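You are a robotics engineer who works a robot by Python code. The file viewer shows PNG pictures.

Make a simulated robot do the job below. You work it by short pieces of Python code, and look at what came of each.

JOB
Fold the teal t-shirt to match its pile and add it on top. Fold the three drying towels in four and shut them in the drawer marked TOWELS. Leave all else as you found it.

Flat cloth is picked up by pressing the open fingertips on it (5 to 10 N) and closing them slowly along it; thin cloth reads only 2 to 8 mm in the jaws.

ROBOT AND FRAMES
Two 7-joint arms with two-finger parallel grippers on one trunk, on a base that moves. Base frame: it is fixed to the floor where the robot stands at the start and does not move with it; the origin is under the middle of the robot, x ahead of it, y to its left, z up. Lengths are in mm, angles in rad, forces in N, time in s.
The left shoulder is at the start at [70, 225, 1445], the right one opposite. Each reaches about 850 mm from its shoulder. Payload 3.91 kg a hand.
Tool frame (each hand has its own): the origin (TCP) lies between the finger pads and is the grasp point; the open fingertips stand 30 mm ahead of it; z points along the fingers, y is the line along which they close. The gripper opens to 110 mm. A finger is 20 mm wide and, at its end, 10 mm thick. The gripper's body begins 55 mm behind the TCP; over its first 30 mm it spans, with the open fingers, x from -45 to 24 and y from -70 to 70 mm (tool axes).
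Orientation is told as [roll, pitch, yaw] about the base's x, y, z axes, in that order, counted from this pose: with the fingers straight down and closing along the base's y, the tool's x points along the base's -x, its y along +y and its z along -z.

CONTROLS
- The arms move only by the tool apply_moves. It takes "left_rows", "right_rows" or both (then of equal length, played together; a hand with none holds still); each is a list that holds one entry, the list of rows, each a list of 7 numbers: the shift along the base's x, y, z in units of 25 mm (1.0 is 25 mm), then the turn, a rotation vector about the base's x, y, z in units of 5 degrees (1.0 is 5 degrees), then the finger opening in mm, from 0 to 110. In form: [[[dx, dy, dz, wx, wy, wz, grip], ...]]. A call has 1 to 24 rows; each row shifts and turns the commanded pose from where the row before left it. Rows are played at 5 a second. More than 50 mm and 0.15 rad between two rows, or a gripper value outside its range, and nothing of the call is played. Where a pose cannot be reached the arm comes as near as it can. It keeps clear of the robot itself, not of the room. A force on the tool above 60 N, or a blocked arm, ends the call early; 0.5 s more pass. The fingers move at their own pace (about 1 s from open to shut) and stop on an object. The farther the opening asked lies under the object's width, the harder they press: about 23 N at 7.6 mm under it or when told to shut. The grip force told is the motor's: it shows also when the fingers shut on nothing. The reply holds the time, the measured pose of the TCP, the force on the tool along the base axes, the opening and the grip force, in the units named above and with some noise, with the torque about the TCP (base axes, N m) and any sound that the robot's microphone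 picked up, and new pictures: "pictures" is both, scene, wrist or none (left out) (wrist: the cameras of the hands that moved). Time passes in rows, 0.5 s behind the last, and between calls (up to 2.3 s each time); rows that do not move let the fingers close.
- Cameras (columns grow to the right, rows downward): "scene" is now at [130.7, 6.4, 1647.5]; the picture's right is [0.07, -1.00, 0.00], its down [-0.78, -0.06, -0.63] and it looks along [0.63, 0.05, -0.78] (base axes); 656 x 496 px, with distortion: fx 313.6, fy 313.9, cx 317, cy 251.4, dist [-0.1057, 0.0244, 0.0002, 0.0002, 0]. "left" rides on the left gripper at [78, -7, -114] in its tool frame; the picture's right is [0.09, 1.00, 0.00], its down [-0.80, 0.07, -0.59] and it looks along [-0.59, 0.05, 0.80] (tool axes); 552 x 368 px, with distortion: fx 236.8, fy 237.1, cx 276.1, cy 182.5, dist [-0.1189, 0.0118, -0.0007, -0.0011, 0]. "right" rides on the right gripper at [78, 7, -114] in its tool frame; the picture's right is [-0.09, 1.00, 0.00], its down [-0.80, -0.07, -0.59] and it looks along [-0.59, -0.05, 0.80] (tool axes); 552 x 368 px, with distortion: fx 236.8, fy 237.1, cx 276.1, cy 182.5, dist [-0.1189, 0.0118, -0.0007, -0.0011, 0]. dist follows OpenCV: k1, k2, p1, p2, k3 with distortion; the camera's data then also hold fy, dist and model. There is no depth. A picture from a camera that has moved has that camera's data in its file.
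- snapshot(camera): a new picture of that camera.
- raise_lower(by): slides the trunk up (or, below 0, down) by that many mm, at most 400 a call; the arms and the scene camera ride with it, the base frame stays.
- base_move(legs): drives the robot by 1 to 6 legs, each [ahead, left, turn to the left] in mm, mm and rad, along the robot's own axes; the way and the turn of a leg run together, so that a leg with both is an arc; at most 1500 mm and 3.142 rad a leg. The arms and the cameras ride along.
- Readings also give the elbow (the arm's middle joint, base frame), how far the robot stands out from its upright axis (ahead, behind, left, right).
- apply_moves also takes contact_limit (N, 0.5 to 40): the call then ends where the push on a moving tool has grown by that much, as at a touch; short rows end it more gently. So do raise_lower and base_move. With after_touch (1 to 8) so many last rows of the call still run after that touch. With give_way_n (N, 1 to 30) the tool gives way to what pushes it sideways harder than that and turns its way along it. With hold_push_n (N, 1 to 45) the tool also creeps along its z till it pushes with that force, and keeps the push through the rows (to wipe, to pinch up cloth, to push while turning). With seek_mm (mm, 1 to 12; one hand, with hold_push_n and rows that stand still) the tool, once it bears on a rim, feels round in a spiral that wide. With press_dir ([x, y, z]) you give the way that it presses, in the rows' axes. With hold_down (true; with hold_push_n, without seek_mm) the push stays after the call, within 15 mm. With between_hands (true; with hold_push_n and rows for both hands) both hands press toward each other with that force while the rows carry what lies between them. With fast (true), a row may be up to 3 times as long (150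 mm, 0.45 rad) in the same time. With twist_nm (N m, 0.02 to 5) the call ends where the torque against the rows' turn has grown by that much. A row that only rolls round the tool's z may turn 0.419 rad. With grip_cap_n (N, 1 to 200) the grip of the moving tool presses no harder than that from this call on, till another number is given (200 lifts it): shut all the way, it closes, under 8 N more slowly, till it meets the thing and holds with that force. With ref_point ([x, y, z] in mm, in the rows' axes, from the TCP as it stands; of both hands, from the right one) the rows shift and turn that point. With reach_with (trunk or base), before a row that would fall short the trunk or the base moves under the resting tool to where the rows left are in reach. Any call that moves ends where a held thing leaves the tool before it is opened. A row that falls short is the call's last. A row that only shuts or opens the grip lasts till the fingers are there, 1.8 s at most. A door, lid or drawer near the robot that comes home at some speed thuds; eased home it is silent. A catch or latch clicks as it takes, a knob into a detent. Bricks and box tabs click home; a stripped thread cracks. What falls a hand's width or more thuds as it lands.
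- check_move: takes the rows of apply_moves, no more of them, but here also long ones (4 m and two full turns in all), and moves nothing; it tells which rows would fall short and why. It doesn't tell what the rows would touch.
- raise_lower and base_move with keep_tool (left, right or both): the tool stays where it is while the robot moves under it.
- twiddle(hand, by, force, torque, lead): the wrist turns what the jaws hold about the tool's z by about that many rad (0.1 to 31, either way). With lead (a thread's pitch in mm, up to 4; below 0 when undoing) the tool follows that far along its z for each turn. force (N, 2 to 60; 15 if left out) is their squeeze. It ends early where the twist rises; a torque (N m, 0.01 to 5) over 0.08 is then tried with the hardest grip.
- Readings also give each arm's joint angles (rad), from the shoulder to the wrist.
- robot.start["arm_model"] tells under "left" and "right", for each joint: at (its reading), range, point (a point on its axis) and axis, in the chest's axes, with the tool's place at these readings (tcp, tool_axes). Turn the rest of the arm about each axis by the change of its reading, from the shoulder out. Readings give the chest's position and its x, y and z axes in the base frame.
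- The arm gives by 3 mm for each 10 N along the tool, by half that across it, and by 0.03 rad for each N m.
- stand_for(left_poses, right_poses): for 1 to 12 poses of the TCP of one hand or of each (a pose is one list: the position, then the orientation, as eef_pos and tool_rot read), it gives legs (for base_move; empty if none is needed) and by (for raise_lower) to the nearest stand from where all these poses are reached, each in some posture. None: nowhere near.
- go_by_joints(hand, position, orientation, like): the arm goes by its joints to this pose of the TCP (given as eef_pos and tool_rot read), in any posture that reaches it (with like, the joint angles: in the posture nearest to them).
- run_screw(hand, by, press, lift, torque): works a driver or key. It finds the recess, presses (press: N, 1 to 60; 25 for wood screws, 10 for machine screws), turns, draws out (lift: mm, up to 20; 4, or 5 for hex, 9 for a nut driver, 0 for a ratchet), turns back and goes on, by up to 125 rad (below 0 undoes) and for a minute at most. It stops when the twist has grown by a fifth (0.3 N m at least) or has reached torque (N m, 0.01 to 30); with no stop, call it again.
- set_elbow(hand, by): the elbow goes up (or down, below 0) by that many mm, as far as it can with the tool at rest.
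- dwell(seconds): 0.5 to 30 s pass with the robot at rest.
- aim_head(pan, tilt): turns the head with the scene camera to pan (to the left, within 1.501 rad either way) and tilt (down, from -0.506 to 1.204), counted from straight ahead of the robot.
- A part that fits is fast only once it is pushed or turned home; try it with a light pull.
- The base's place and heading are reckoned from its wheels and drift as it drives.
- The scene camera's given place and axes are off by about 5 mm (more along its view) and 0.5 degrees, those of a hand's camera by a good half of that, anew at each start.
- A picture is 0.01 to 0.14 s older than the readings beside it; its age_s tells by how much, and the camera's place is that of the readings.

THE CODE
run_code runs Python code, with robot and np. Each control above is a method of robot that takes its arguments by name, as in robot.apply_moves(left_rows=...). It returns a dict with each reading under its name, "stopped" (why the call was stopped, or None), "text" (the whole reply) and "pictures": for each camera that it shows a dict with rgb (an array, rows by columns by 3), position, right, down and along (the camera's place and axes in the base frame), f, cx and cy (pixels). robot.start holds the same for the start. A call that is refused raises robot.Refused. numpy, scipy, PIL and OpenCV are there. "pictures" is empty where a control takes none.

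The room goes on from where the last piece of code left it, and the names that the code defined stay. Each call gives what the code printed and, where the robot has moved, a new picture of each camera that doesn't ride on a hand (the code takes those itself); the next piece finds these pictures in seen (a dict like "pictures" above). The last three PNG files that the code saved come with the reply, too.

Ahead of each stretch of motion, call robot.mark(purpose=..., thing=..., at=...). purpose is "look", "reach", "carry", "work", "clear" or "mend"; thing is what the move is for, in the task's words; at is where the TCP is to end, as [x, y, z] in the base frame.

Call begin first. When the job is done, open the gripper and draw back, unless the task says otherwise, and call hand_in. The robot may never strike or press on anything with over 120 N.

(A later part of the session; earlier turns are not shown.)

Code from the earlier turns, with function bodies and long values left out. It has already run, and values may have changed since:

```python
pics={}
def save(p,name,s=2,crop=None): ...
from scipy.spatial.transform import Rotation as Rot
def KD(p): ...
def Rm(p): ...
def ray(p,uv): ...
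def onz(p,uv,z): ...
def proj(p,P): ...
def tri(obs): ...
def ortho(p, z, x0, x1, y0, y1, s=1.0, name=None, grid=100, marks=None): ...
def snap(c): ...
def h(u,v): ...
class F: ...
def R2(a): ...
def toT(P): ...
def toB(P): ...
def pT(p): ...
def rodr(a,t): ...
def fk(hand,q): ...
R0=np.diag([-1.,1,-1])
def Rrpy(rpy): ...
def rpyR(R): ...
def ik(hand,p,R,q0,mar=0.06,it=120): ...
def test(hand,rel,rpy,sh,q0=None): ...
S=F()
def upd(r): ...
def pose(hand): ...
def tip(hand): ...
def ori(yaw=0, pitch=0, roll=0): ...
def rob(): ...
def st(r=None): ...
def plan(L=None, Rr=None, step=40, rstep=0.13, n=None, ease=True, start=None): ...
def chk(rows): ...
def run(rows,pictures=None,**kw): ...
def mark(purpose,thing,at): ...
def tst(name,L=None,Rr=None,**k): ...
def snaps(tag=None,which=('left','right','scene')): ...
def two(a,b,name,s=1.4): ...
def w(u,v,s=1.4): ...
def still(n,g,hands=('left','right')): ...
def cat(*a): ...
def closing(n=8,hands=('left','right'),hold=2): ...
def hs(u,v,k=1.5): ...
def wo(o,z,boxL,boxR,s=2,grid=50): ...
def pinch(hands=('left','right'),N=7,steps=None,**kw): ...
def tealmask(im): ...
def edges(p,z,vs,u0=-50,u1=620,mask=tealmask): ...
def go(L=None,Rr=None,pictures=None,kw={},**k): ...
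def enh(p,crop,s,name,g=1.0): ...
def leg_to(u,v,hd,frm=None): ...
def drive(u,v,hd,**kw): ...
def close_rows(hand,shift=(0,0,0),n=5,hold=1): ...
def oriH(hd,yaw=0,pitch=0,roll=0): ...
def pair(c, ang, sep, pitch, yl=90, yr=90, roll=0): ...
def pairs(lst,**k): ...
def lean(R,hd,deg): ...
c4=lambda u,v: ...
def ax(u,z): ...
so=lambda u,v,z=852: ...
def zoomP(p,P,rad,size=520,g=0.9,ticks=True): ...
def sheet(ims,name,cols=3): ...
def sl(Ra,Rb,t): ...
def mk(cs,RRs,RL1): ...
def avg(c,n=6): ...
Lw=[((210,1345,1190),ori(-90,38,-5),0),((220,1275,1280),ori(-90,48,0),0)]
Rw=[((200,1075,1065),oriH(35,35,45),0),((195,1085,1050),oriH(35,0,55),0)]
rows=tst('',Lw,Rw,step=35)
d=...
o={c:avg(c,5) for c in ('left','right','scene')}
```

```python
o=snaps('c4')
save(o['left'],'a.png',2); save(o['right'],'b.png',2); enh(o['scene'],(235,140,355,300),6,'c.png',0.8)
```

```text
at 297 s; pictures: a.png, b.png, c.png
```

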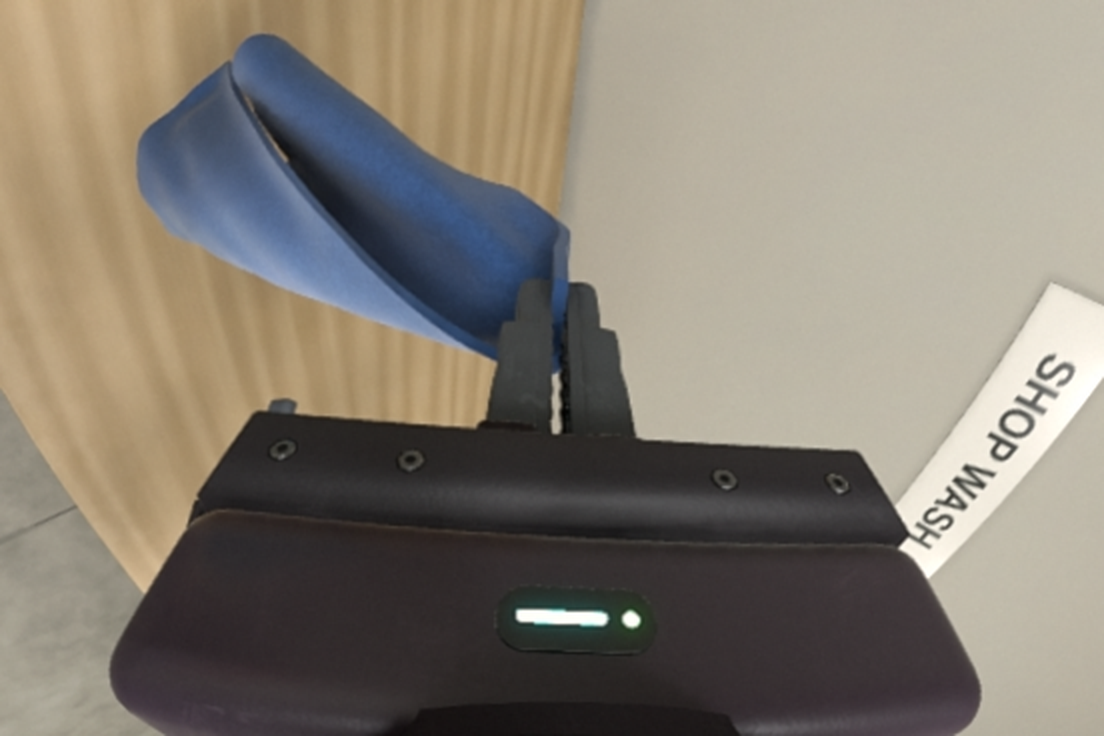

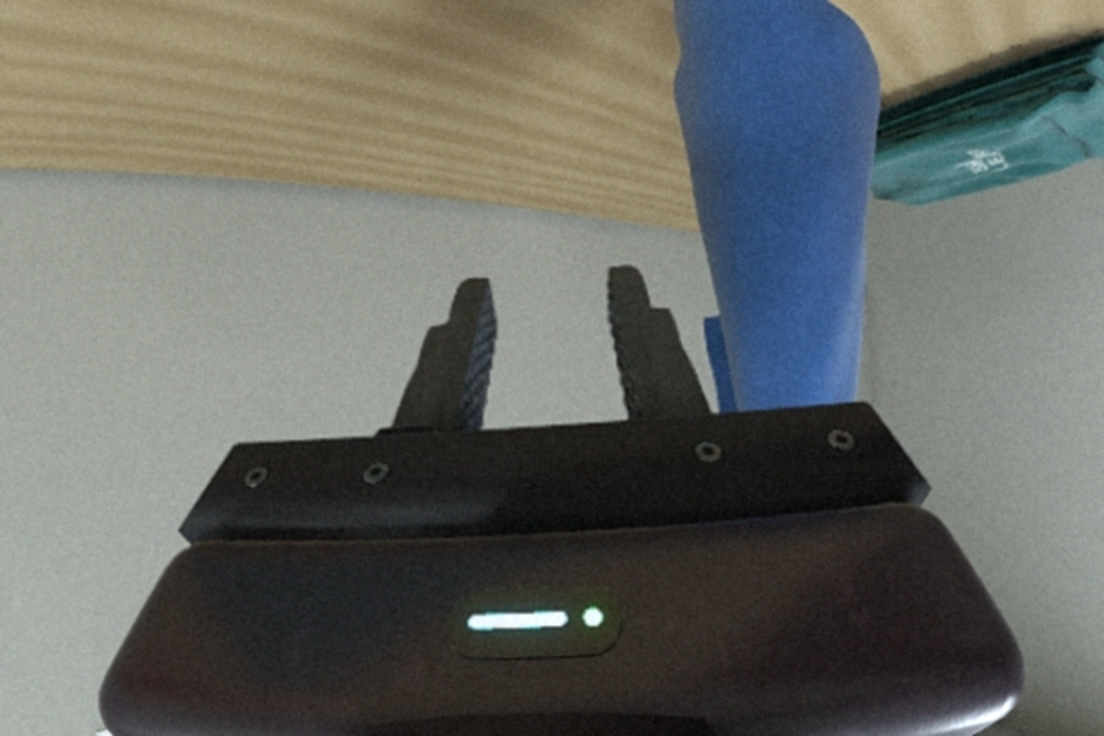

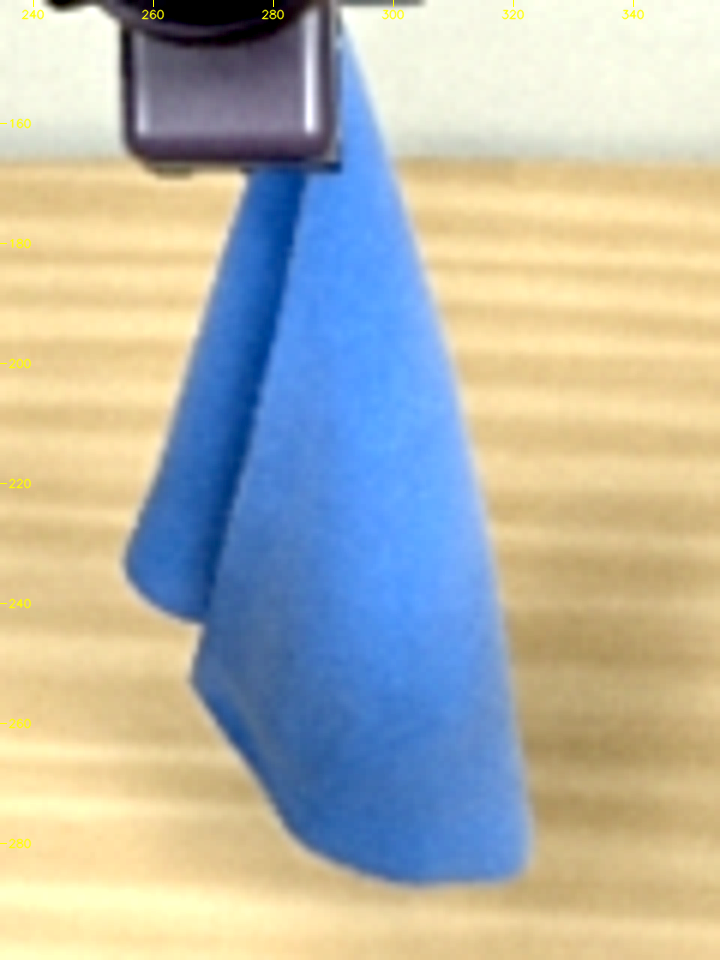

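```python
XA,e=tri([(o['left'],(116,31)),(o['scene'],(266.5,252.5))]); print(XA,e,np.linalg.norm(XA-tip('left')))
X,e=tri([(o['left'],(130,18)),(o['scene'],(256,235))]); print('C lobe',X,e,np.linalg.norm(X-tip('left')))
X,e=tri([(o['left'],(70,72)),(o['scene'],(283,279))]); print('bottom',X,e,np.linalg.norm(X-tip('left')))
X,e=tri([(o['left'],(85,114)),(o['scene'],(322,283))]); print('bottom2',X,e,np.linalg.norm(X-tip('left')))
d=ray(o['right'],(352,159))[0]; c=np.array(o['right']['position'])
for t in range(250,420,20):
    P=c+d*t; print(t,P,np.linalg.norm(P-tip('left')).round(),proj(o['scene'],P),proj(o['left'],P))
```

```text
[ 225.9 1333.4  966.5] [array([-2. , -2.7]), array([ 1.5, -0.8])] 318.43815963012474
C lobe [ 225.2 1350.1 1033.3] [array([-1.9, -2.7]), array([ 1.3, -0.7])] 257.3120805127974
bottom [ 156.  1287.6  953.6] [array([-3.3, -3.5]), array([ 2.1, -1.2])] 332.5357817840448
bottom2 [ 170.1 1200.9  903.4] [array([1.6, 1.4]), array([-1.1,  0.8])] 386.84066274837136
250 [ 218.2 1189.1 1055.2] 240.0 [326.4 229.7] [152.1 144.7]
270 [ 231.  1204.4 1054.2] 237.0 [319.5 225.9] [158.3 132.1]
290 [ 243.8 1219.8 1053.2] 234.0 [312.9 222.2] [164.7 119.5]
310 [ 256.6 1235.1 1052.2] 234.0 [306.3 218.6] [171.1 106.9]
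330 [ 269.4 1250.4 1051.2] 235.0 [300. 215.] [177.6  94.3]
350 [ 282.2 1265.8 1050.2] 238.0 [293.8 211.6] [184.2  81.9]
370 [ 295.  1281.1 1049.2] 242.0 [287.7 208.3] [190.9  69.6]
390 [ 307.8 1296.5 1048.2] 248.0 [281.8 205. ] [197.6  57.4]
410 [ 320.6 1311.8 1047.1] 256.0 [276.  201.8] [204.3  45.5]
at 297 s; pictures: none, as the robot has not moved
```

```python
Lw=[((240,1240,1280),oriH(-60,-90,48),0)]
Rw=[((150,1075,1062),oriH(40,0,68),38)]
rows=tst('',Lw,Rw,step=25,rstep=0.09)
```

```text
13 every row is in reach
at 300 s; pictures: scene
```

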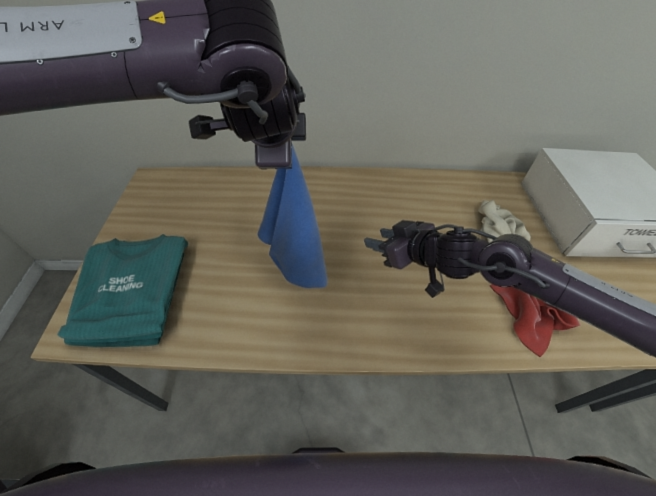

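```python
Lw=[((238,1245,1250),oriH(-52,-90,48),0),((240,1240,1208),oriH(-60,-90,48),0)]
Rw=[((158,1077,1020),oriH(39,0,66),38),((150,1075,992),oriH(40,0,68),38)]
mark('mend','bring a free corner of the blue towel round',(240,1240,1208))
go(Lw,Rw,step=20,rstep=0.09)
st()
```

```text
left tip [ 239.5 1240.5 1208.2] z [0.37, -0.64, -0.67] y [0.34, -0.58, 0.74] F [ 0.2  2.9 -1.6] open 3.0 gf 22.8 q [1.88, 0.72, -1.93, 1.63, -0.54, 0.25, 0.07]
right tip [ 150.5 1075.   991.3] z [0.71, 0.59, -0.37] y [-0.64, 0.77, -0.0] F [3.  2.8 2.3] open 37.6 gf 0.0 q [0.53, 1.09, -1.28, 1.8, 0.16, -0.01, 0.97]
robot [-396.156, 1220.228, -0.011, 1382.1] clock 303.9
  > left joints allow a turn about the tool's z of: [3.316, -3.316]
  > right joints allow a turn about the tool's z of: [2.967, -4.189]
at 304 s; pictures: scene
```

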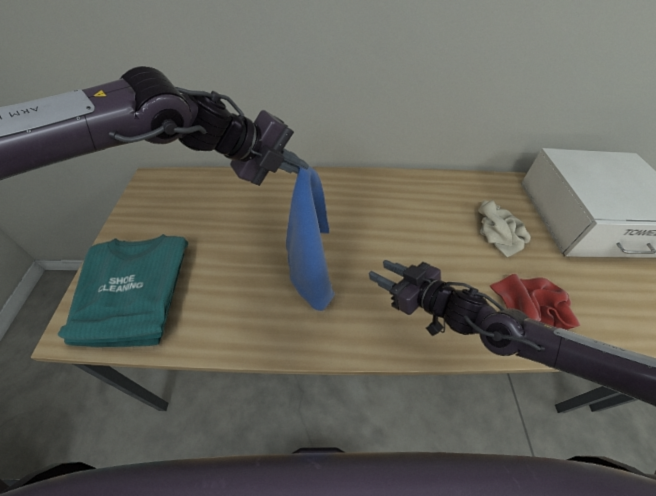

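```python
o=snaps('c5')
save(o['left'],'a.png',2); save(o['right'],'b.png',2); enh(o['scene'],(255,140,395,300),6,'c.png',0.8)
```

```text
at 305 s; pictures: a.png, b.png, c.png
```

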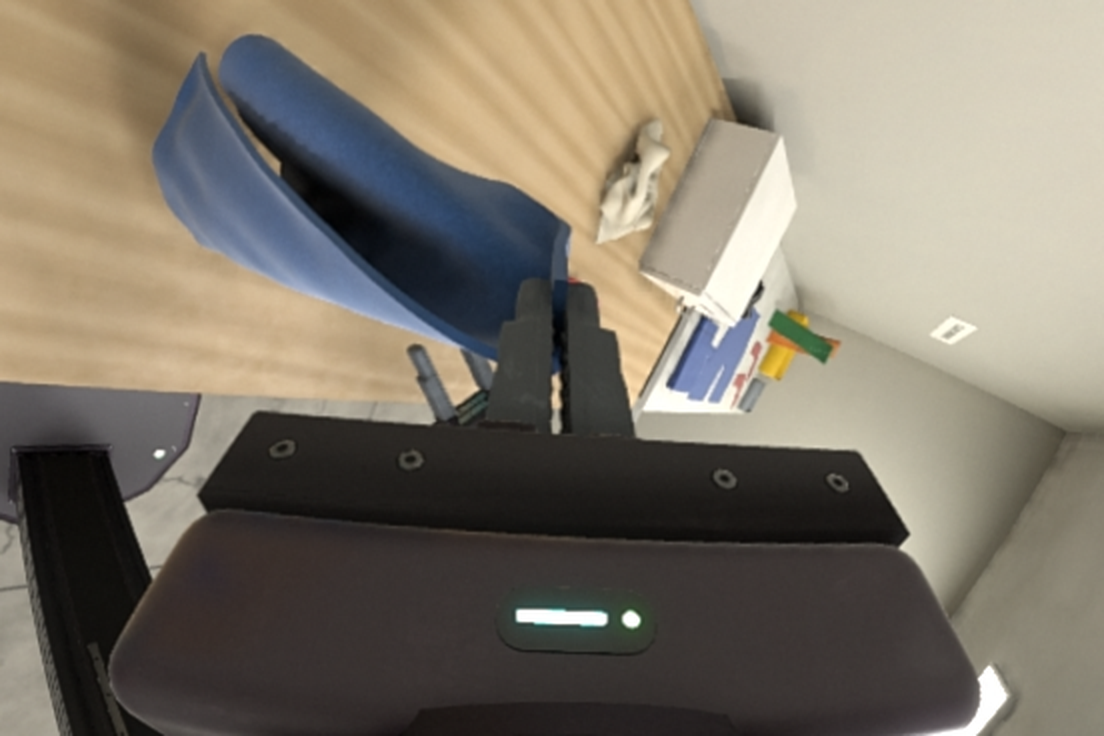

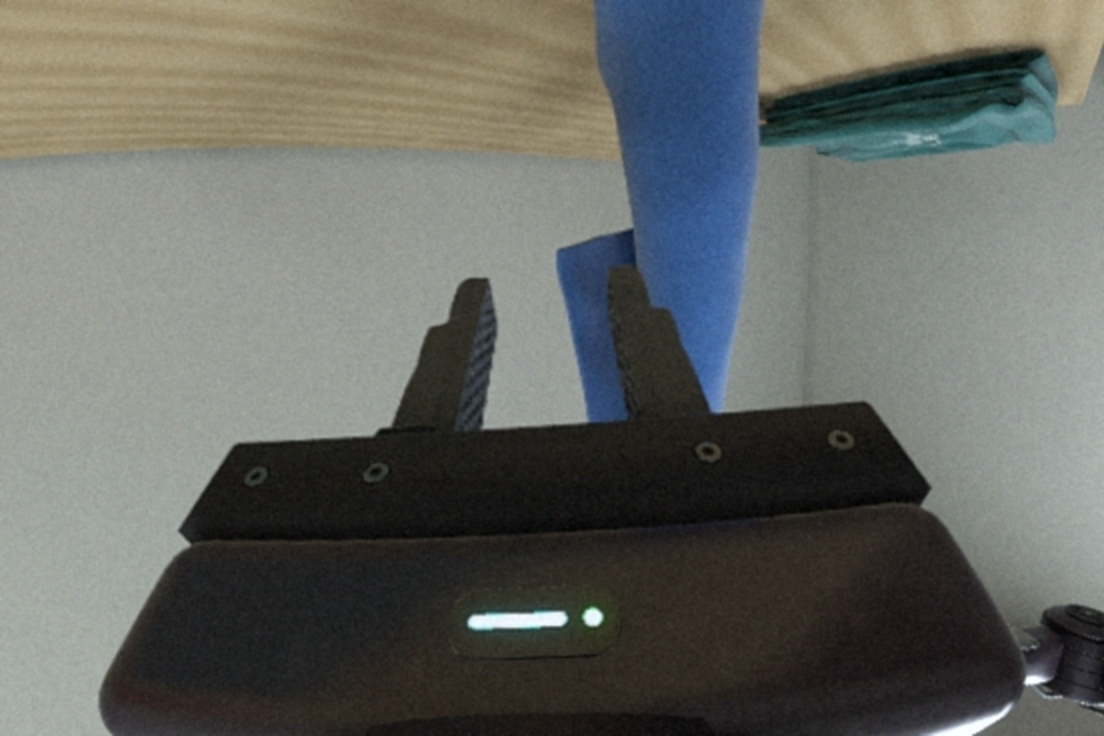

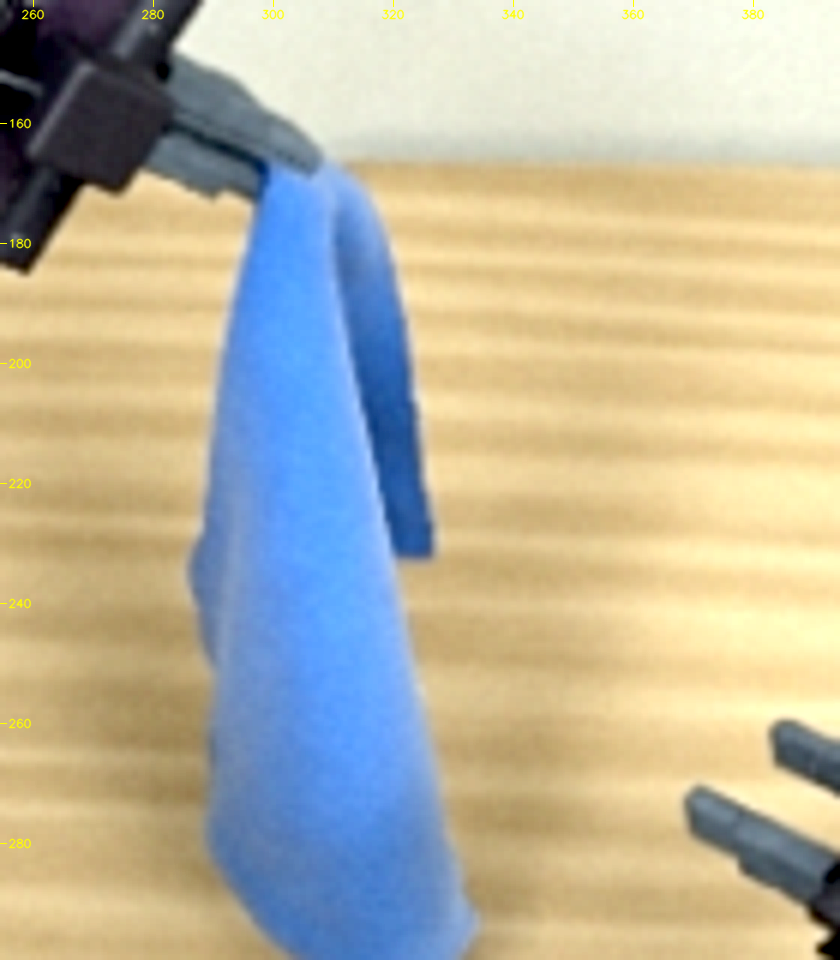

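```python
def line3(o1,a1,b1,o2,a2,b2):
    n1=np.cross(ray(o1,a1)[0],ray(o1,b1)[0]); n2=np.cross(ray(o2,a2)[0],ray(o2,b2)[0]); d=np.cross(n1,n2); return d/np.linalg.norm(d)
for i in range(3):
    o=snaps('c5',('right','scene'))
    for c,box in (('right',(260,105,300,140)),('scene',(318,222,336,240))):
        im=o[c]['rgb'].astype(int)[box[1]:box[3],box[0]:box[2]]; m=(im[...,2]>im[...,0]+30); ys,xs=np.nonzero(m)
        k=np.argmin(xs+ys) if c=='right' else np.argmax(xs+ys); print(c,xs[k]+box[0],ys[k]+box[1],end=' | ')
    print()
XC,e=tri([(o['right'],(278.5,125)),(o['scene'],(326.5,232.5))]); print(XC,e,np.linalg.norm(XC-tip('left')))
print('bottom edge',line3(o['right'],(278.5,125),(316,114.5),o['scene'],(326.5,232.5),(320,232.5)))
print('side edge',line3(o['right'],(278.5,125),(294,208),o['scene'],(326.5,232.5),(323,195)))
sheet([zoomP(o['right'],XC,70),zoomP(o['scene'],XC,70)],'a.png',2)
```

```text
right 274 128 | scene 332 231 | 
right 275 127 | scene 332 231 | 
right 274 128 | scene 332 231 | 
[ 282.  1184.7  975.9] [array([ 0.9, -0.6]), array([ 0.4, -0.4])] 242.61264567266613
bottom edge [ 0.1  1.  -0.1]
side edge [ 0.1 -0.1 -1. ]
at 306 s; pictures: a.png
```

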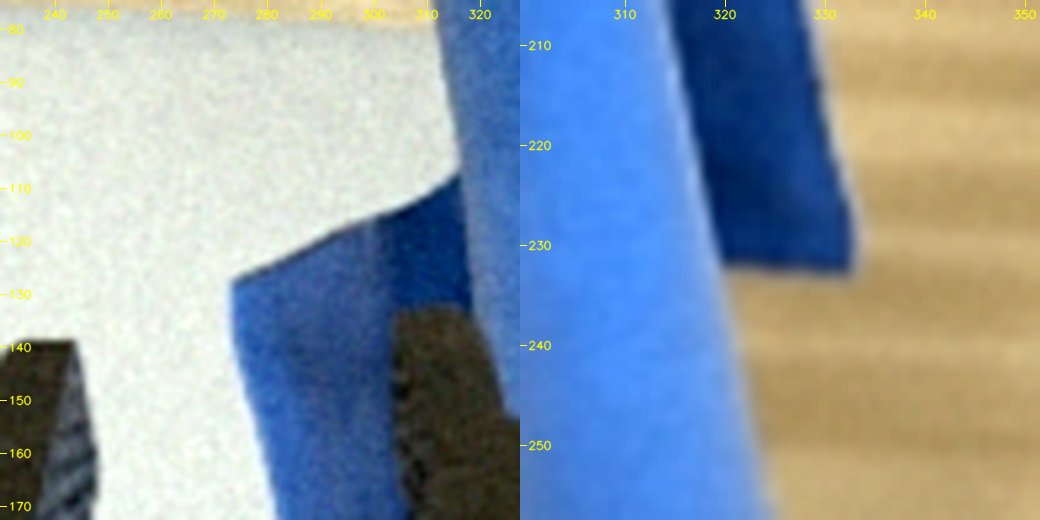

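```python
def corner(p,box,dirv,mask=lambda im:(im[...,2]>im[...,0]+30)):
    im=p['rgb'].astype(int)[box[1]:box[3],box[0]:box[2]]; ys,xs=np.nonzero(mask(im)); k=np.argmax(xs*dirv[0]+ys*dirv[1])
    return (xs[k]+box[0]+0.4*np.sign(dirv[0]),ys[k]+box[1]+0.4*np.sign(dirv[1]))
for i in range(4):
    o=snaps('c5',('right','scene'))
    a=corner(o['right'],(260,105,300,140),(-1,-1)); b_=corner(o['scene'],(322,222,342,238),(1,1))
    XC,e=tri([(o['right'],a),(o['scene'],b_)]); print(a,b_,XC,e)
print('bottom edge',line3(o['right'],(273.5,127.5),(300,115),o['scene'],(333,233),(320,231.8)))
for hd in (60,70,80):
    d=np.array([np.cos(np.radians(hd)),np.sin(np.radians(hd)),0])
    G=XC+np.array([2,20,14])
    tst(str(hd),Rr=[(G-d*70+np.array([0,0,8]),oriH(hd-5,0,66),38),(G,oriH(hd,0,66),38)],step=25)
```

```text
(np.float64(273.6), np.float64(127.6)) (np.float64(332.4), np.float64(231.4)) [ 279.7 1171.3  980. ] [array([-0.6,  0.5]), array([-0.3,  0.3])]
(np.float64(273.6), np.float64(127.6)) (np.float64(332.4), np.float64(231.4)) [ 279.7 1171.3  980. ] [array([-0.6,  0.5]), array([-0.3,  0.3])]
(np.float64(274.6), np.float64(126.6)) (np.float64(332.4), np.float64(231.4)) [ 279.4 1171.9  979.2] [array([-1.2,  0.9]), array([-0.5,  0.6])]
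(np.float64(273.6), np.float64(127.6)) (np.float64(332.4), np.float64(231.4)) [ 279.7 1171.3  980. ] [array([-0.6,  0.5]), array([-0.3,  0.3])]
bottom edge [ 0.3  0.9 -0.2]
60 9 every row is in reach
70 9 every row is in reach
80 10 every row is in reach
at 306 s; pictures: scene
```

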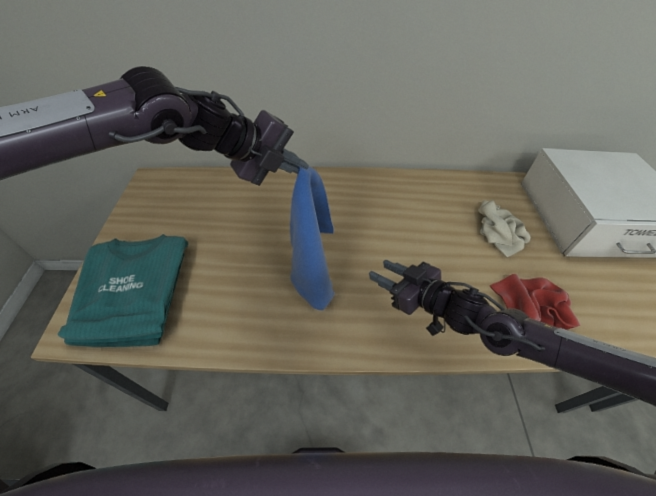

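```python
hd=70; d=np.array([np.cos(np.radians(hd)),np.sin(np.radians(hd)),0]); G=XC+d*25+np.array([0,0,7])
mark('reach','second corner of the blue towel',G)
go(Rr=[(G-d*70+np.array([-3,0,12]),oriH(hd-5,0,66),38),(G,oriH(hd,0,66),38)],step=25)
o=snaps('c6'); st()
save(o['right'],'a.png',2); sheet([zoomP(o['scene'],G,90),zoomP(o['left'],G,90)],'b.png',2)
```

```text
left tip [ 239.7 1241.1 1208. ] z [0.37, -0.64, -0.67] y [0.33, -0.58, 0.74] F [ 0.   2.3 -3.7] open 3.0 gf 23.6 q [1.88, 0.72, -1.93, 1.63, -0.54, 0.26, 0.06]
right tip [ 287.8 1194.1  986.5] z [0.31, 0.86, -0.41] y [-0.94, 0.34, -0.0] F [2.4 0.9 2.4] open 37.6 gf 0.0 q [1.05, 0.4, -1.43, 0.8, -0.43, 0.63, 0.79]
robot [-396.156, 1220.228, -0.011, 1382.1] clock 308.9
  > right joints allow a turn about the tool's z of: [3.142, -4.887]
at 309 s; pictures: scene, a.png, b.png
```

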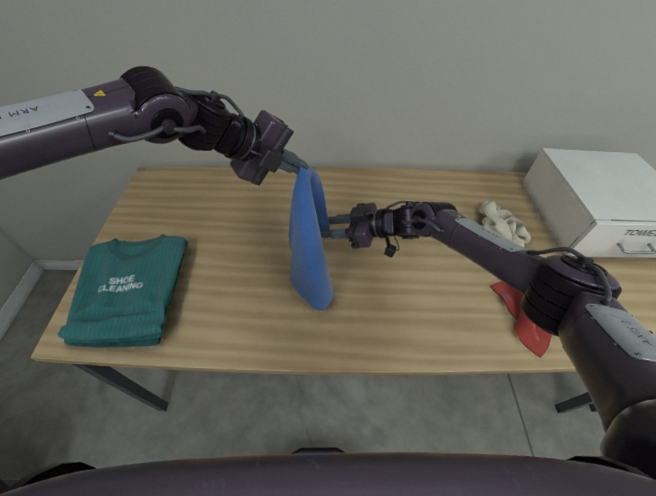

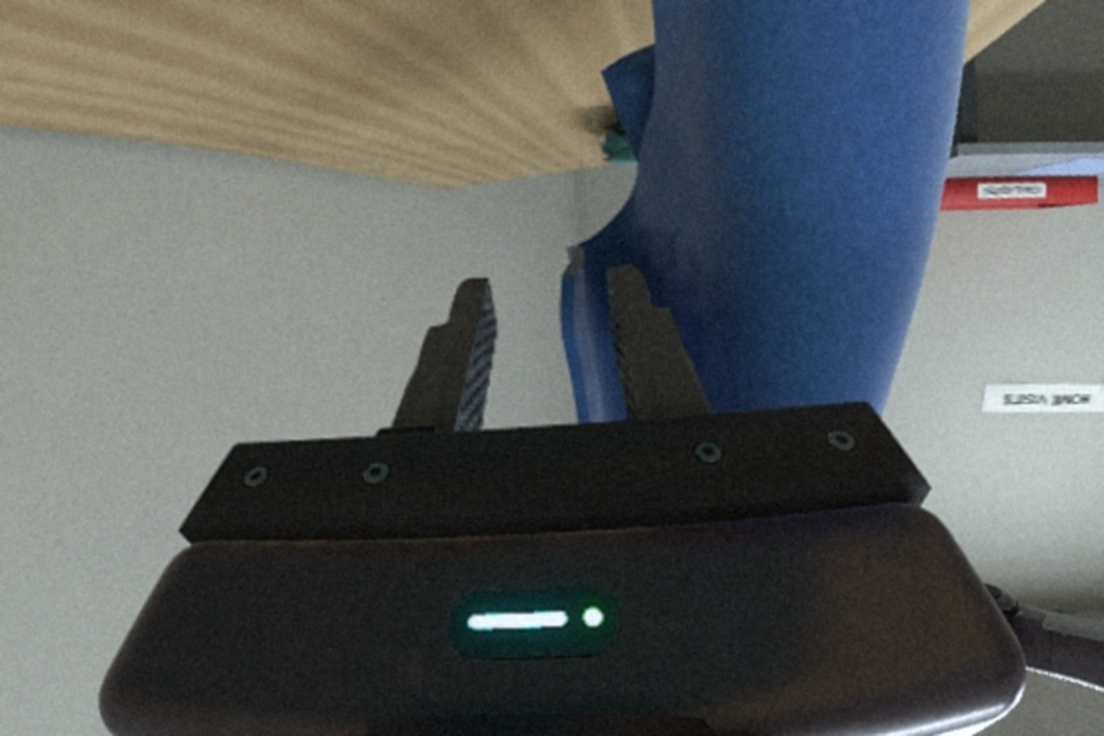

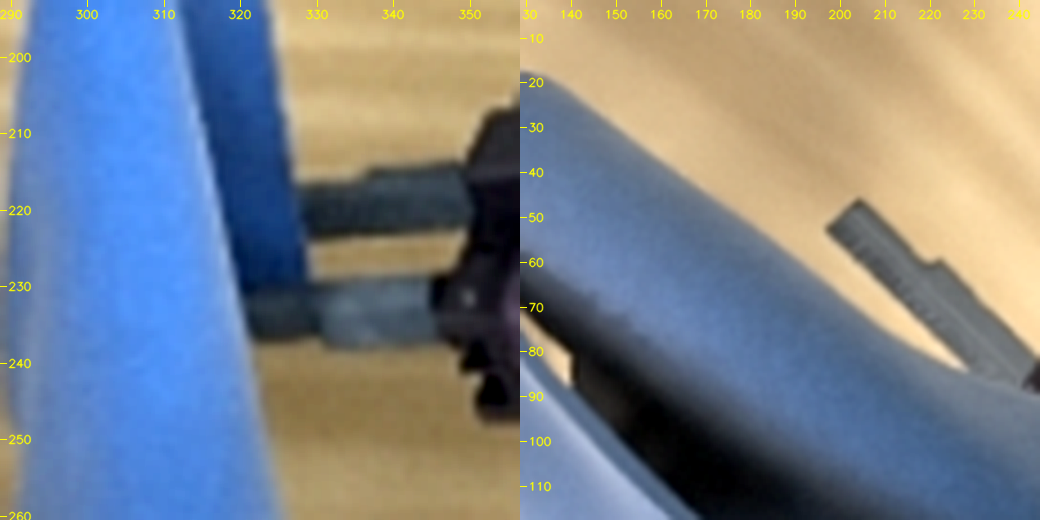

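```python
r=run({'right_rows':[[0,0,0,0,0,0,0.]]})
o=snaps('c7',('right',)); st(); save(o['right'],'a.png',1.5)
RL0=pose('left')[1]; RR0=pose('right')[1]
print(np.linalg.norm(tip('left')-tip('right')))
RL1=ori(90,22,-35); RR1=ori(90,25,18)
print(np.degrees((Rot.from_matrix(RL0).inv()*Rot.from_matrix(RL1)).as_rotvec()),np.degrees((Rot.from_matrix(RR0).inv()*Rot.from_matrix(RR1)).as_rotvec()))
Lw=[];Rw=[]
for t,ang,c,sep in [(0.33,38,(245,1220,1135),222),(0.66,66,(222,1220,1165),220),(1,90,(200,1220,1190),222)]:
    d=np.array([-0.1*(1-t),np.sin(np.radians(ang)),np.cos(np.radians(ang))])*sep/2
    Lw.append((np.array(c)+d,sl(RL0,RL1,t),0)); Rw.append((np.array(c)-d,sl(RR0,RR1,t),0))
rows=tst('',Lw,Rw,step=30)
```

```text
left tip [ 239.7 1241.  1207.9] z [0.37, -0.64, -0.67] y [0.33, -0.58, 0.74] F [ 0.1  2.6 -3.8] open 3.0 gf 22.5 q [1.88, 0.72, -1.93, 1.63, -0.54, 0.26, 0.06]
right tip [ 287.8 1194.7  986.5] z [0.31, 0.86, -0.41] y [-0.94, 0.34, 0.0] F [2.5 1.4 2.2] open 3.0 gf 22.8 q [1.05, 0.4, -1.43, 0.79, -0.43, 0.63, 0.79]
robot [-396.156, 1220.228, -0.011, 1382.1] clock 311.0
  > right joints allow a turn about the tool's z of: [3.142, -4.887]
231.19005333136144
[  8.4  -5.1 114.1] [  9.6  42.9 -25.3]
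 17 every row is in reach
at 311 s; pictures: scene, a.png
```

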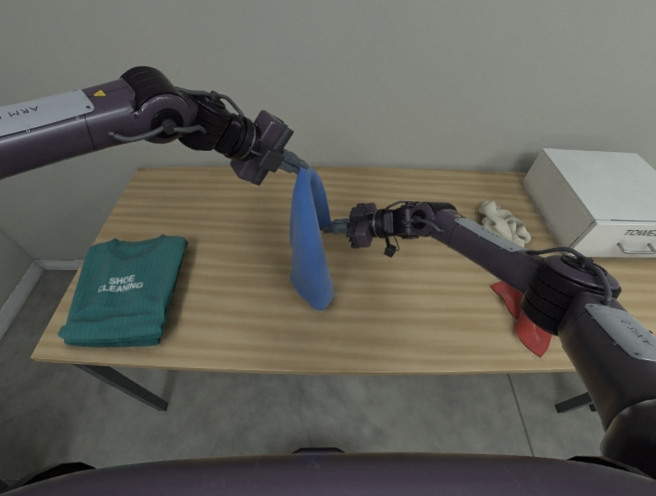

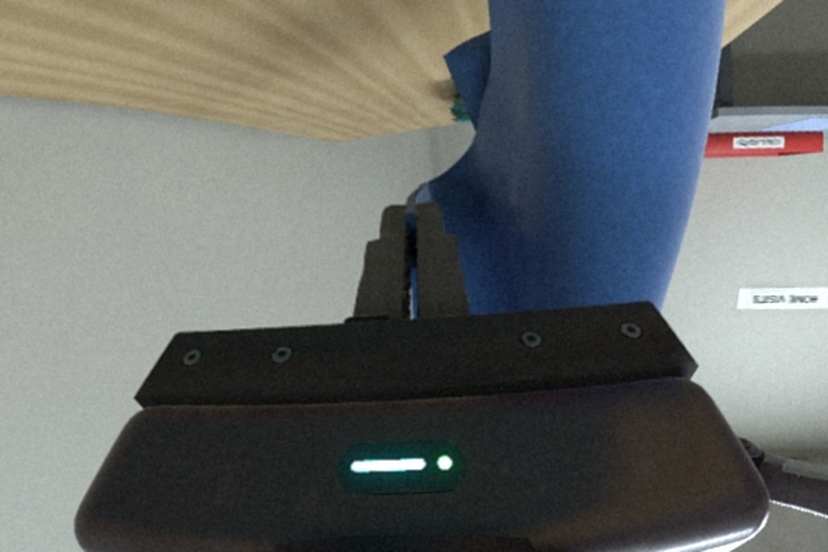

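```python
RL1=ori(90,22,-42); RR1=ori(90,25,18)
Lw=[];Rw=[]
for t,ang,c,sep in [(0.33,38,(245,1220,1135),224),(0.66,66,(222,1220,1165),222),(1,90,(190,1220,1185),222)]:
    d=np.array([-0.1*(1-t),np.sin(np.radians(ang)),np.cos(np.radians(ang))])*sep/2
    Lw.append((np.array(c)+d,sl(RL0,RL1,t),0)); Rw.append((np.array(c)-d,sl(RR0,RR1,t),0))
mark('work','spread the blue towel by two corners',(190,1220,1185))
go(Lw,Rw,step=30)
o=snaps('c8'); st()
two(o['left'],o['right'],'a.png'); save(o['scene'],'b.png',2)
```

```text
left tip [ 189.8 1330.3 1185.4] z [0.37, -0.63, -0.69] y [-0.93, -0.24, -0.28] F [ 0.6 -0.5 -2. ] open 3.0 gf 23.0 q [2.03, 0.99, -2.15, 1.85, -0.5, 0.29, -1.98]
right tip [ 189.4 1109.4 1186. ] z [0.42, 0.28, -0.86] y [-0.91, 0.13, -0.4] F [ 2.3  1.9 -0.3] open 3.0 gf 22.7 q [1.69, 0.78, -1.52, 1.79, -1.2, -0.11, 1.07]
robot [-396.156, 1220.228, -0.011, 1381.4] clock 315.7
  > left joints allow a turn about the tool's z of: [1.047, -5.236]
  > right joints allow a turn about the tool's z of: [1.92, -4.363]
at 316 s; pictures: scene, a.png, b.png
```

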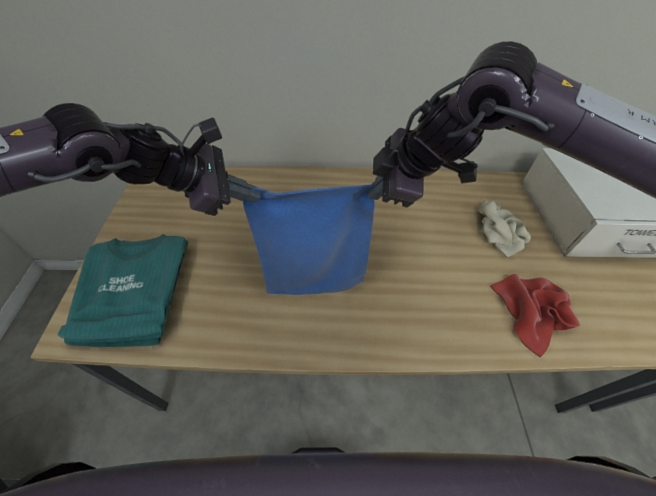

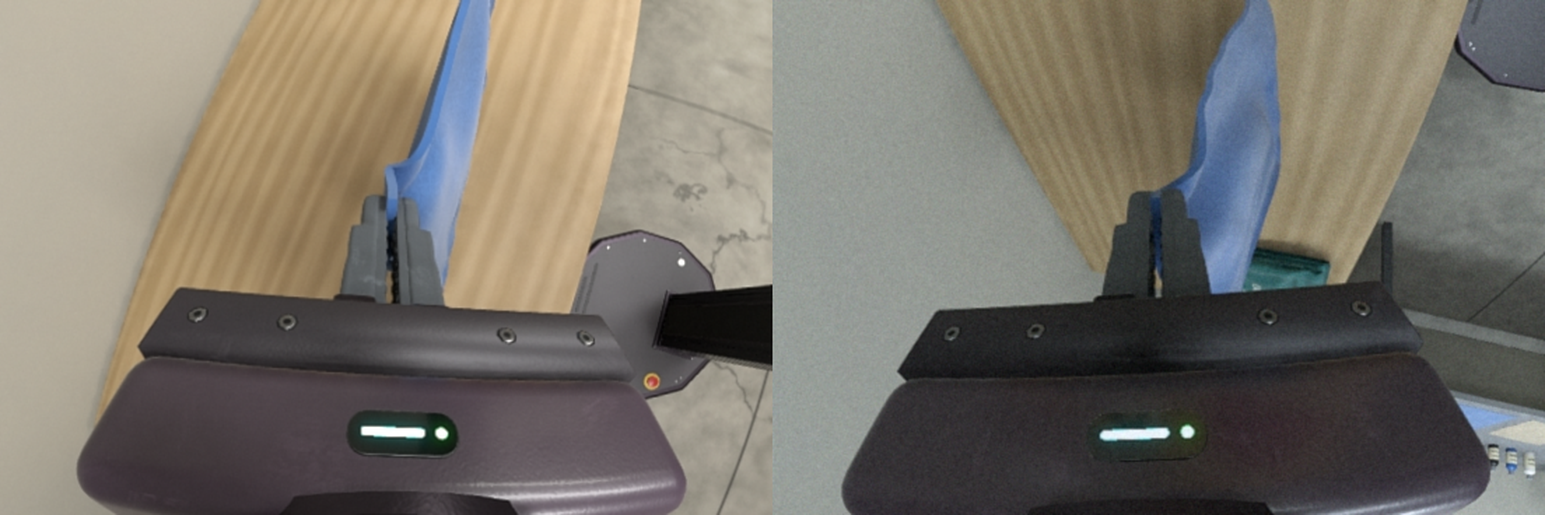

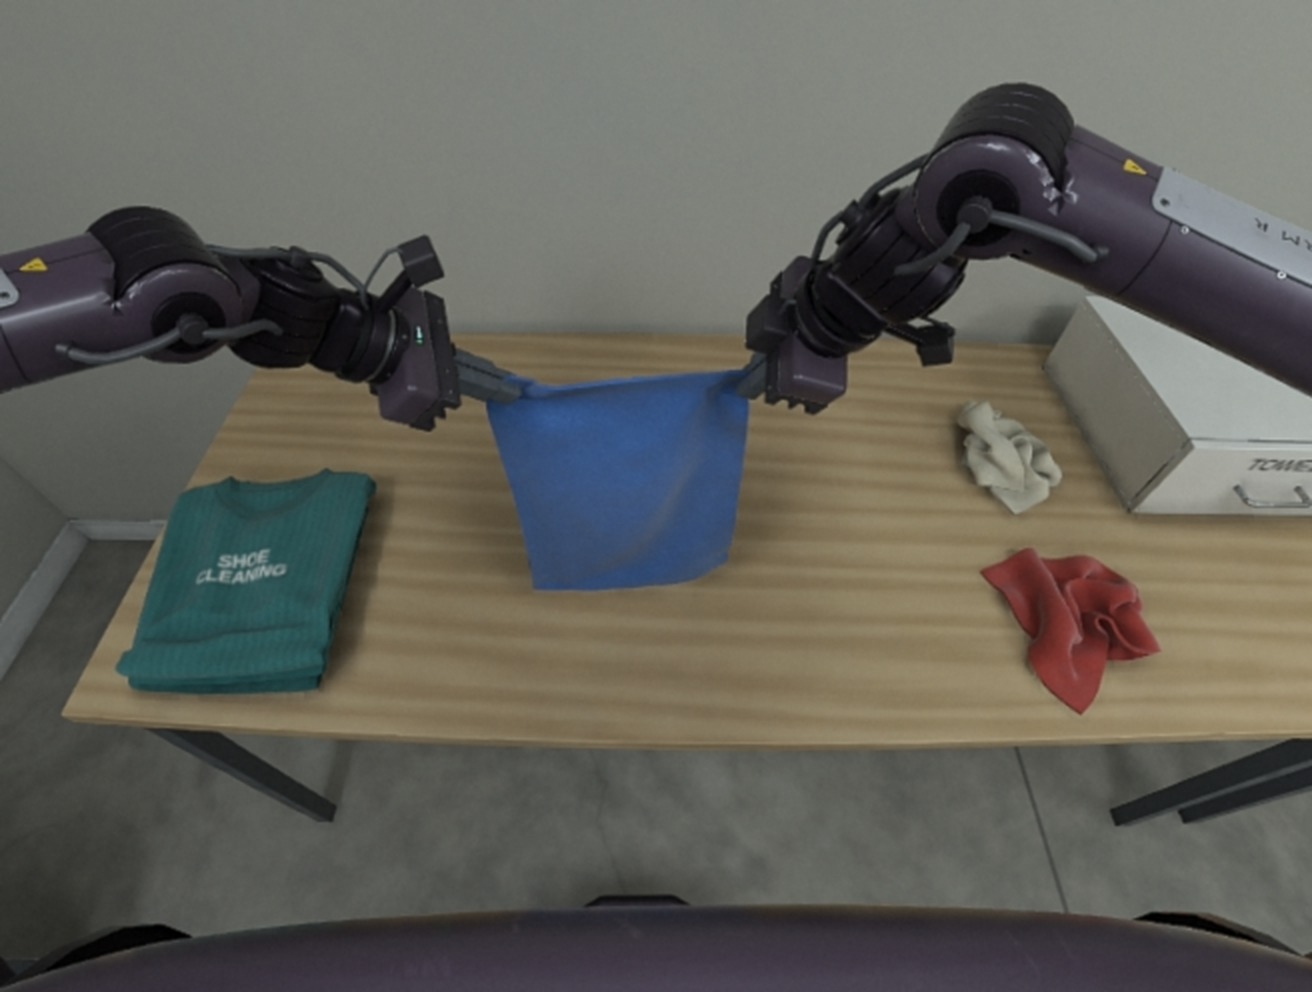

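```python
o=snaps('c8')
def onu(p,uv,u):
    d=ray(p,uv)[0]; c=np.array(p['position'],float); return c+d*(u-c[0])/d[0]
enh(o['scene'],(230,170,400,310),6,'a.png',0.8)
for uv in [(267,294),(310,294.5),(345,290),(365,281),(243.5,200),(372,185),(310,190)]: print(uv,onu(o['scene'],uv,195))
def both(seq,sepv,RLs,RRs,vc):
    return [((u,vc+sepv/2,z),Rl,0) for (u,z),Rl in zip(seq,RLs)],[((u,vc-sepv/2,z),Rr,0) for (u,z),Rr in zip(seq,RRs)]
seq=[(110,1175),(95,1145),(135,1110),(220,1040),(325,955)]
ps=[22,20,18,16,18]
Lw,Rw=both(seq,224,[ori(90,p,-42) for p in ps],[ori(90,p,18) for p in ps],1220)
rows=tst('',Lw,Rw,step=30)
```

```text
(267, 294) [ 195.  1353.8  811.6]
(310, 294.5) [ 195.  1231.7  807.6]
(345, 290) [ 195.  1133.7  830.7]
(365, 281) [ 195.  1083.3  876. ]
(243.5, 200) [ 195.  1355.1 1168.9]
(372, 185) [ 195.  1109.6 1204.2]
(310, 190) [ 195.  1225.1 1192.4]
 15 every row is in reach
at 318 s; pictures: scene, a.png
```

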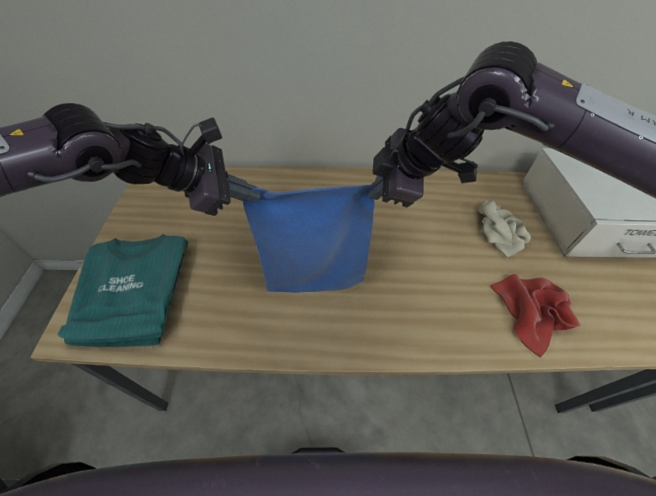

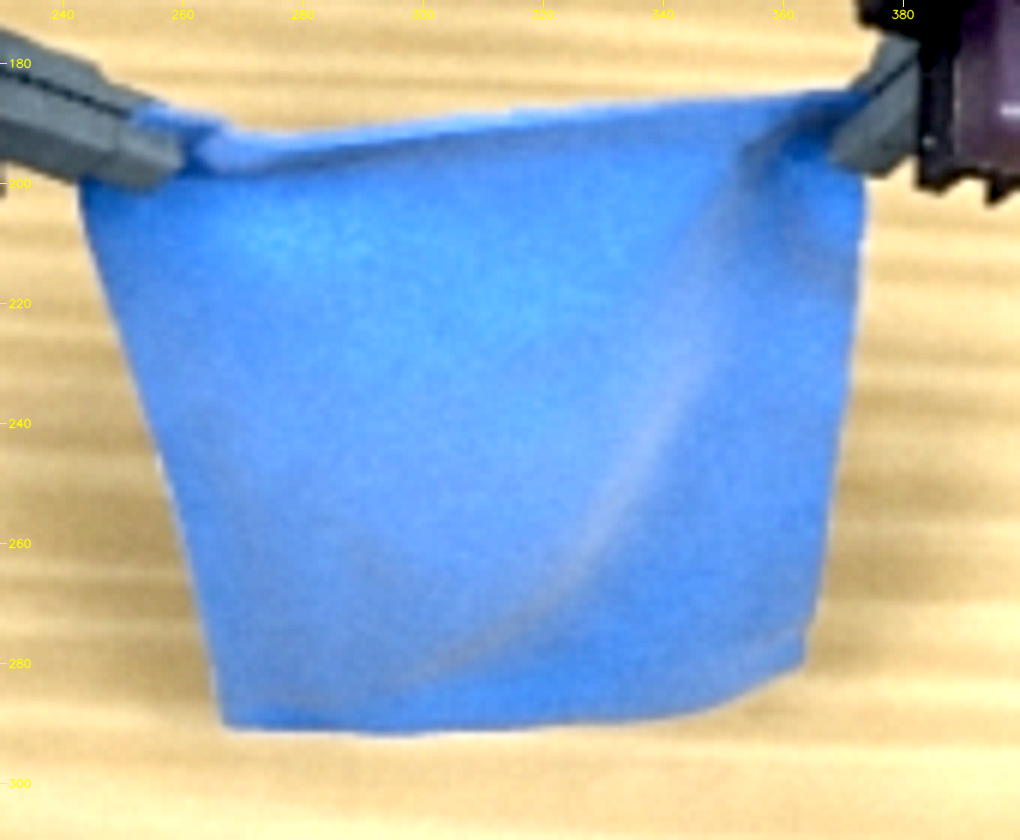

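```python
seq=[(115,1182),(95,1160),(130,1118),(220,1045),(325,955)]
Lw,Rw=both(seq,225,[ori(90,p,-42) for p in ps],[ori(90,p,18) for p in ps],1220)
mark('work','fold the blue towel in half',(325,1220,955))
go(Lw,Rw,step=27)
o=snaps('c9'); st()
two(o['left'],o['right'],'a.png'); ortho(o['scene'],802,0,450,980,1460,2,'b.png',50)
```

```text
left tip [ 325.6 1331.5  955.2] z [0.31, -0.63, -0.71] y [-0.95, -0.21, -0.23] F [ 1.1  0.7 -2.1] open 3.0 gf 22.6 q [1.35, 0.38, -2.12, 0.7, -0.18, 0.66, -2.13]
right tip [ 324.9 1107.4  954.3] z [0.31, 0.29, -0.91] y [-0.95, 0.09, -0.29] F [ 1.4  4.4 -0.2] open 3.0 gf 22.7 q [1.35, 0.21, -1.76, 0.61, -0.83, 0.2, 0.53]
robot [-396.156, 1220.228, -0.011, 1379.3] clock 322.6
  > left joints allow a turn about the tool's z of: [1.396, -5.934]
  > right joints allow a turn about the tool's z of: [4.887, -4.189]
at 323 s; pictures: scene, a.png, b.png
```

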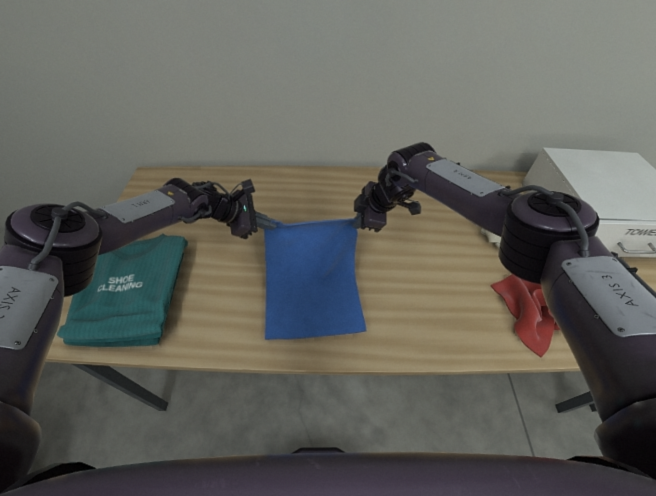

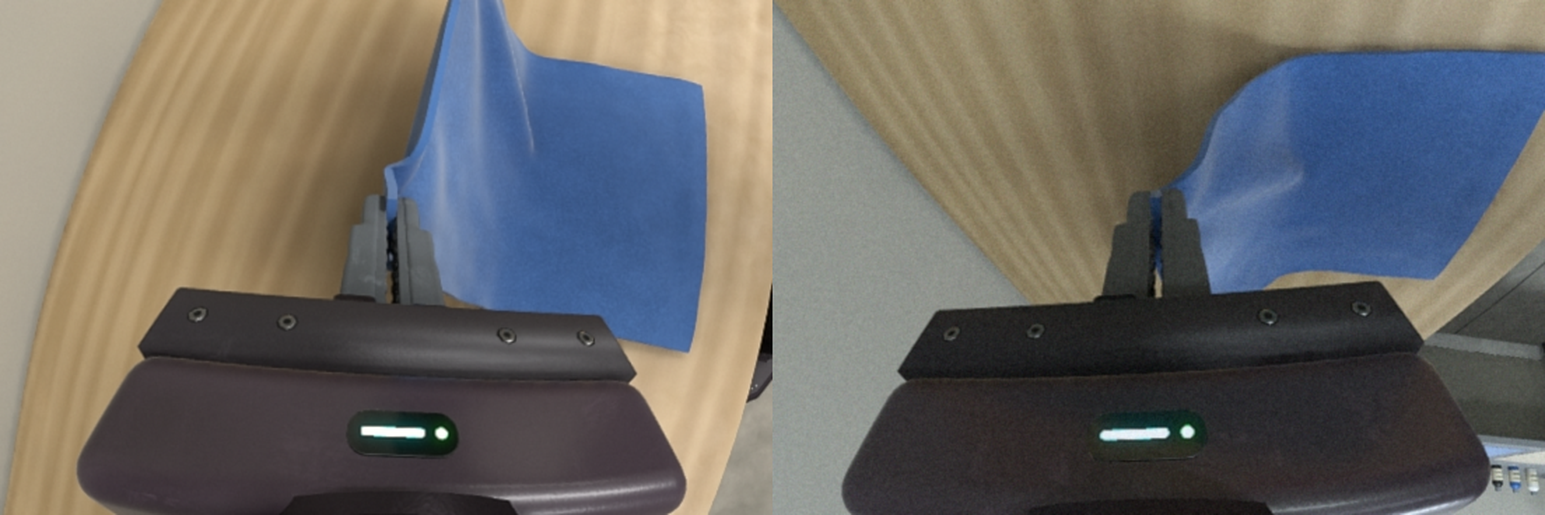

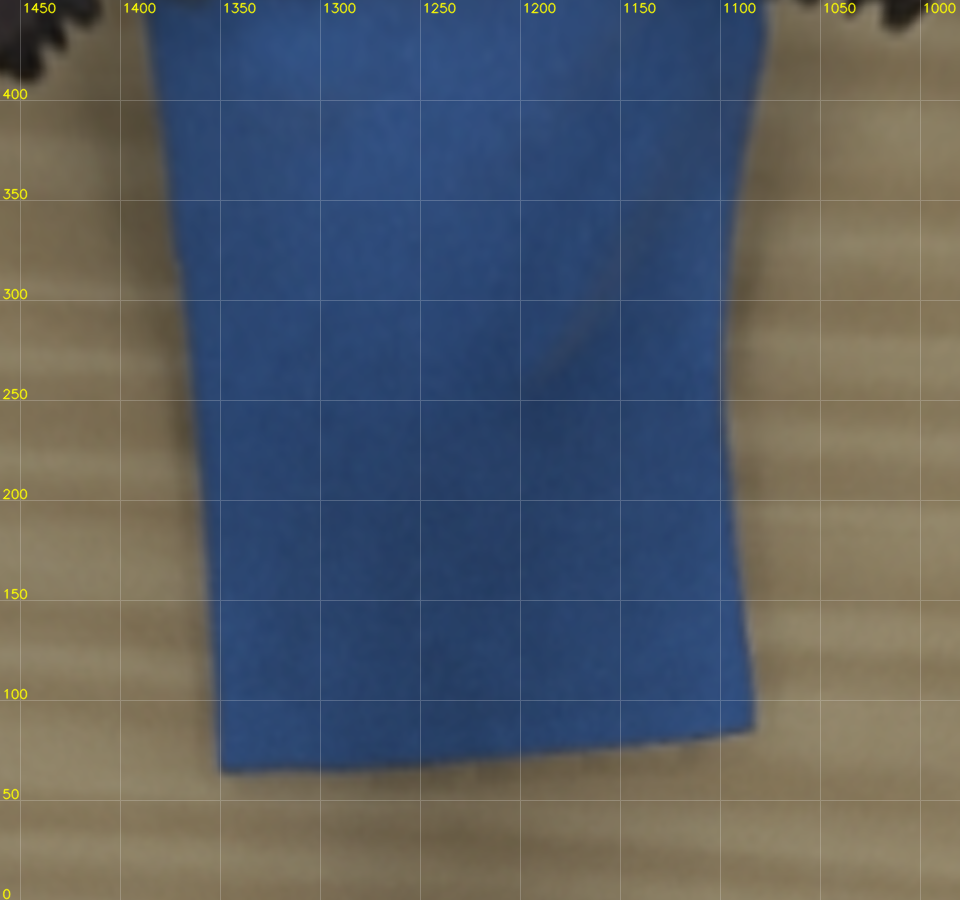

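```python
print(onz(o['left'],w(701,86),803),onz(o['left'],w(689,351),803),onz(o['right'],w(1436,279),803))
def oriP(yaw,pitch,inp,hd=0):
    return R2(np.radians(hd))@Rot.from_euler('y',-pitch,degrees=True).as_matrix()@Rot.from_euler('x',inp,degrees=True).as_matrix()@R2(np.radians(yaw))@R0
def low(P,R):
    C=np.array([[x,y,z] for x in(-45,24) for y in(-70,70) for z in(-85,-115)]+[[x,y,-144+dz] for x in (63,93) for y in(-22,22) for dz in(-15,15)])
    return (np.array(P)+C@R.T)[:,2].min()
Lw=[((262,1337,945),oriP(90,22,-38,2),0),((180,1335,905),oriP(90,30,-32,4),0),((115,1331,852),oriP(90,35,-27,4),0),((90,1329,821),oriP(90,35,-25,4),0)]
Rw=[((272,1109,945),oriP(90,22,17,2),0),((196,1104,905),oriP(90,30,15,4),0),((132,1100,852),oriP(90,35,12,4),0),((108,1098,821),oriP(90,35,12,4),0)]
print(low(*Lw[-1][:2]),low(*Rw[-1][:2]))
go(Lw,Rw,step=24)
o=snaps('c10'); st()
two(o['left'],o['right'],'a.png'); ortho(o['scene'],806,0,350,980,1460,2,'b.png',50)
```

```text
[  80.5 1090.5  803. ] [  60.5 1355.   803. ] [  63.3 1351.2  803. ]
828.3754913708017 844.8685651522529
left tip [  88.7 1329.   822.3] z [0.55, -0.39, -0.74] y [-0.82, -0.05, -0.58] F [-0.  -2.3  1.5] open 3.0 gf 22.8 q [1.15, 0.7, -2.32, 1.6, 0.25, -0.41, -2.67]
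right tip [ 104.9 1097.9  822.2] z [0.54, 0.25, -0.8] y [-0.82, -0.06, -0.57] F [2.4 6.8 0.2] open 3.0 gf 23.3 q [1.0, 0.72, -1.99, 1.59, -0.04, -0.54, 0.28]
robot [-396.156, 1220.228, -0.011, 1381.4] clock 325.8
  > left joints allow a turn about the tool's z of: [0.524, -6.283]
  > right joints allow a turn about the tool's z of: [4.538, -3.665]
at 326 s; pictures: scene, a.png, b.png
```

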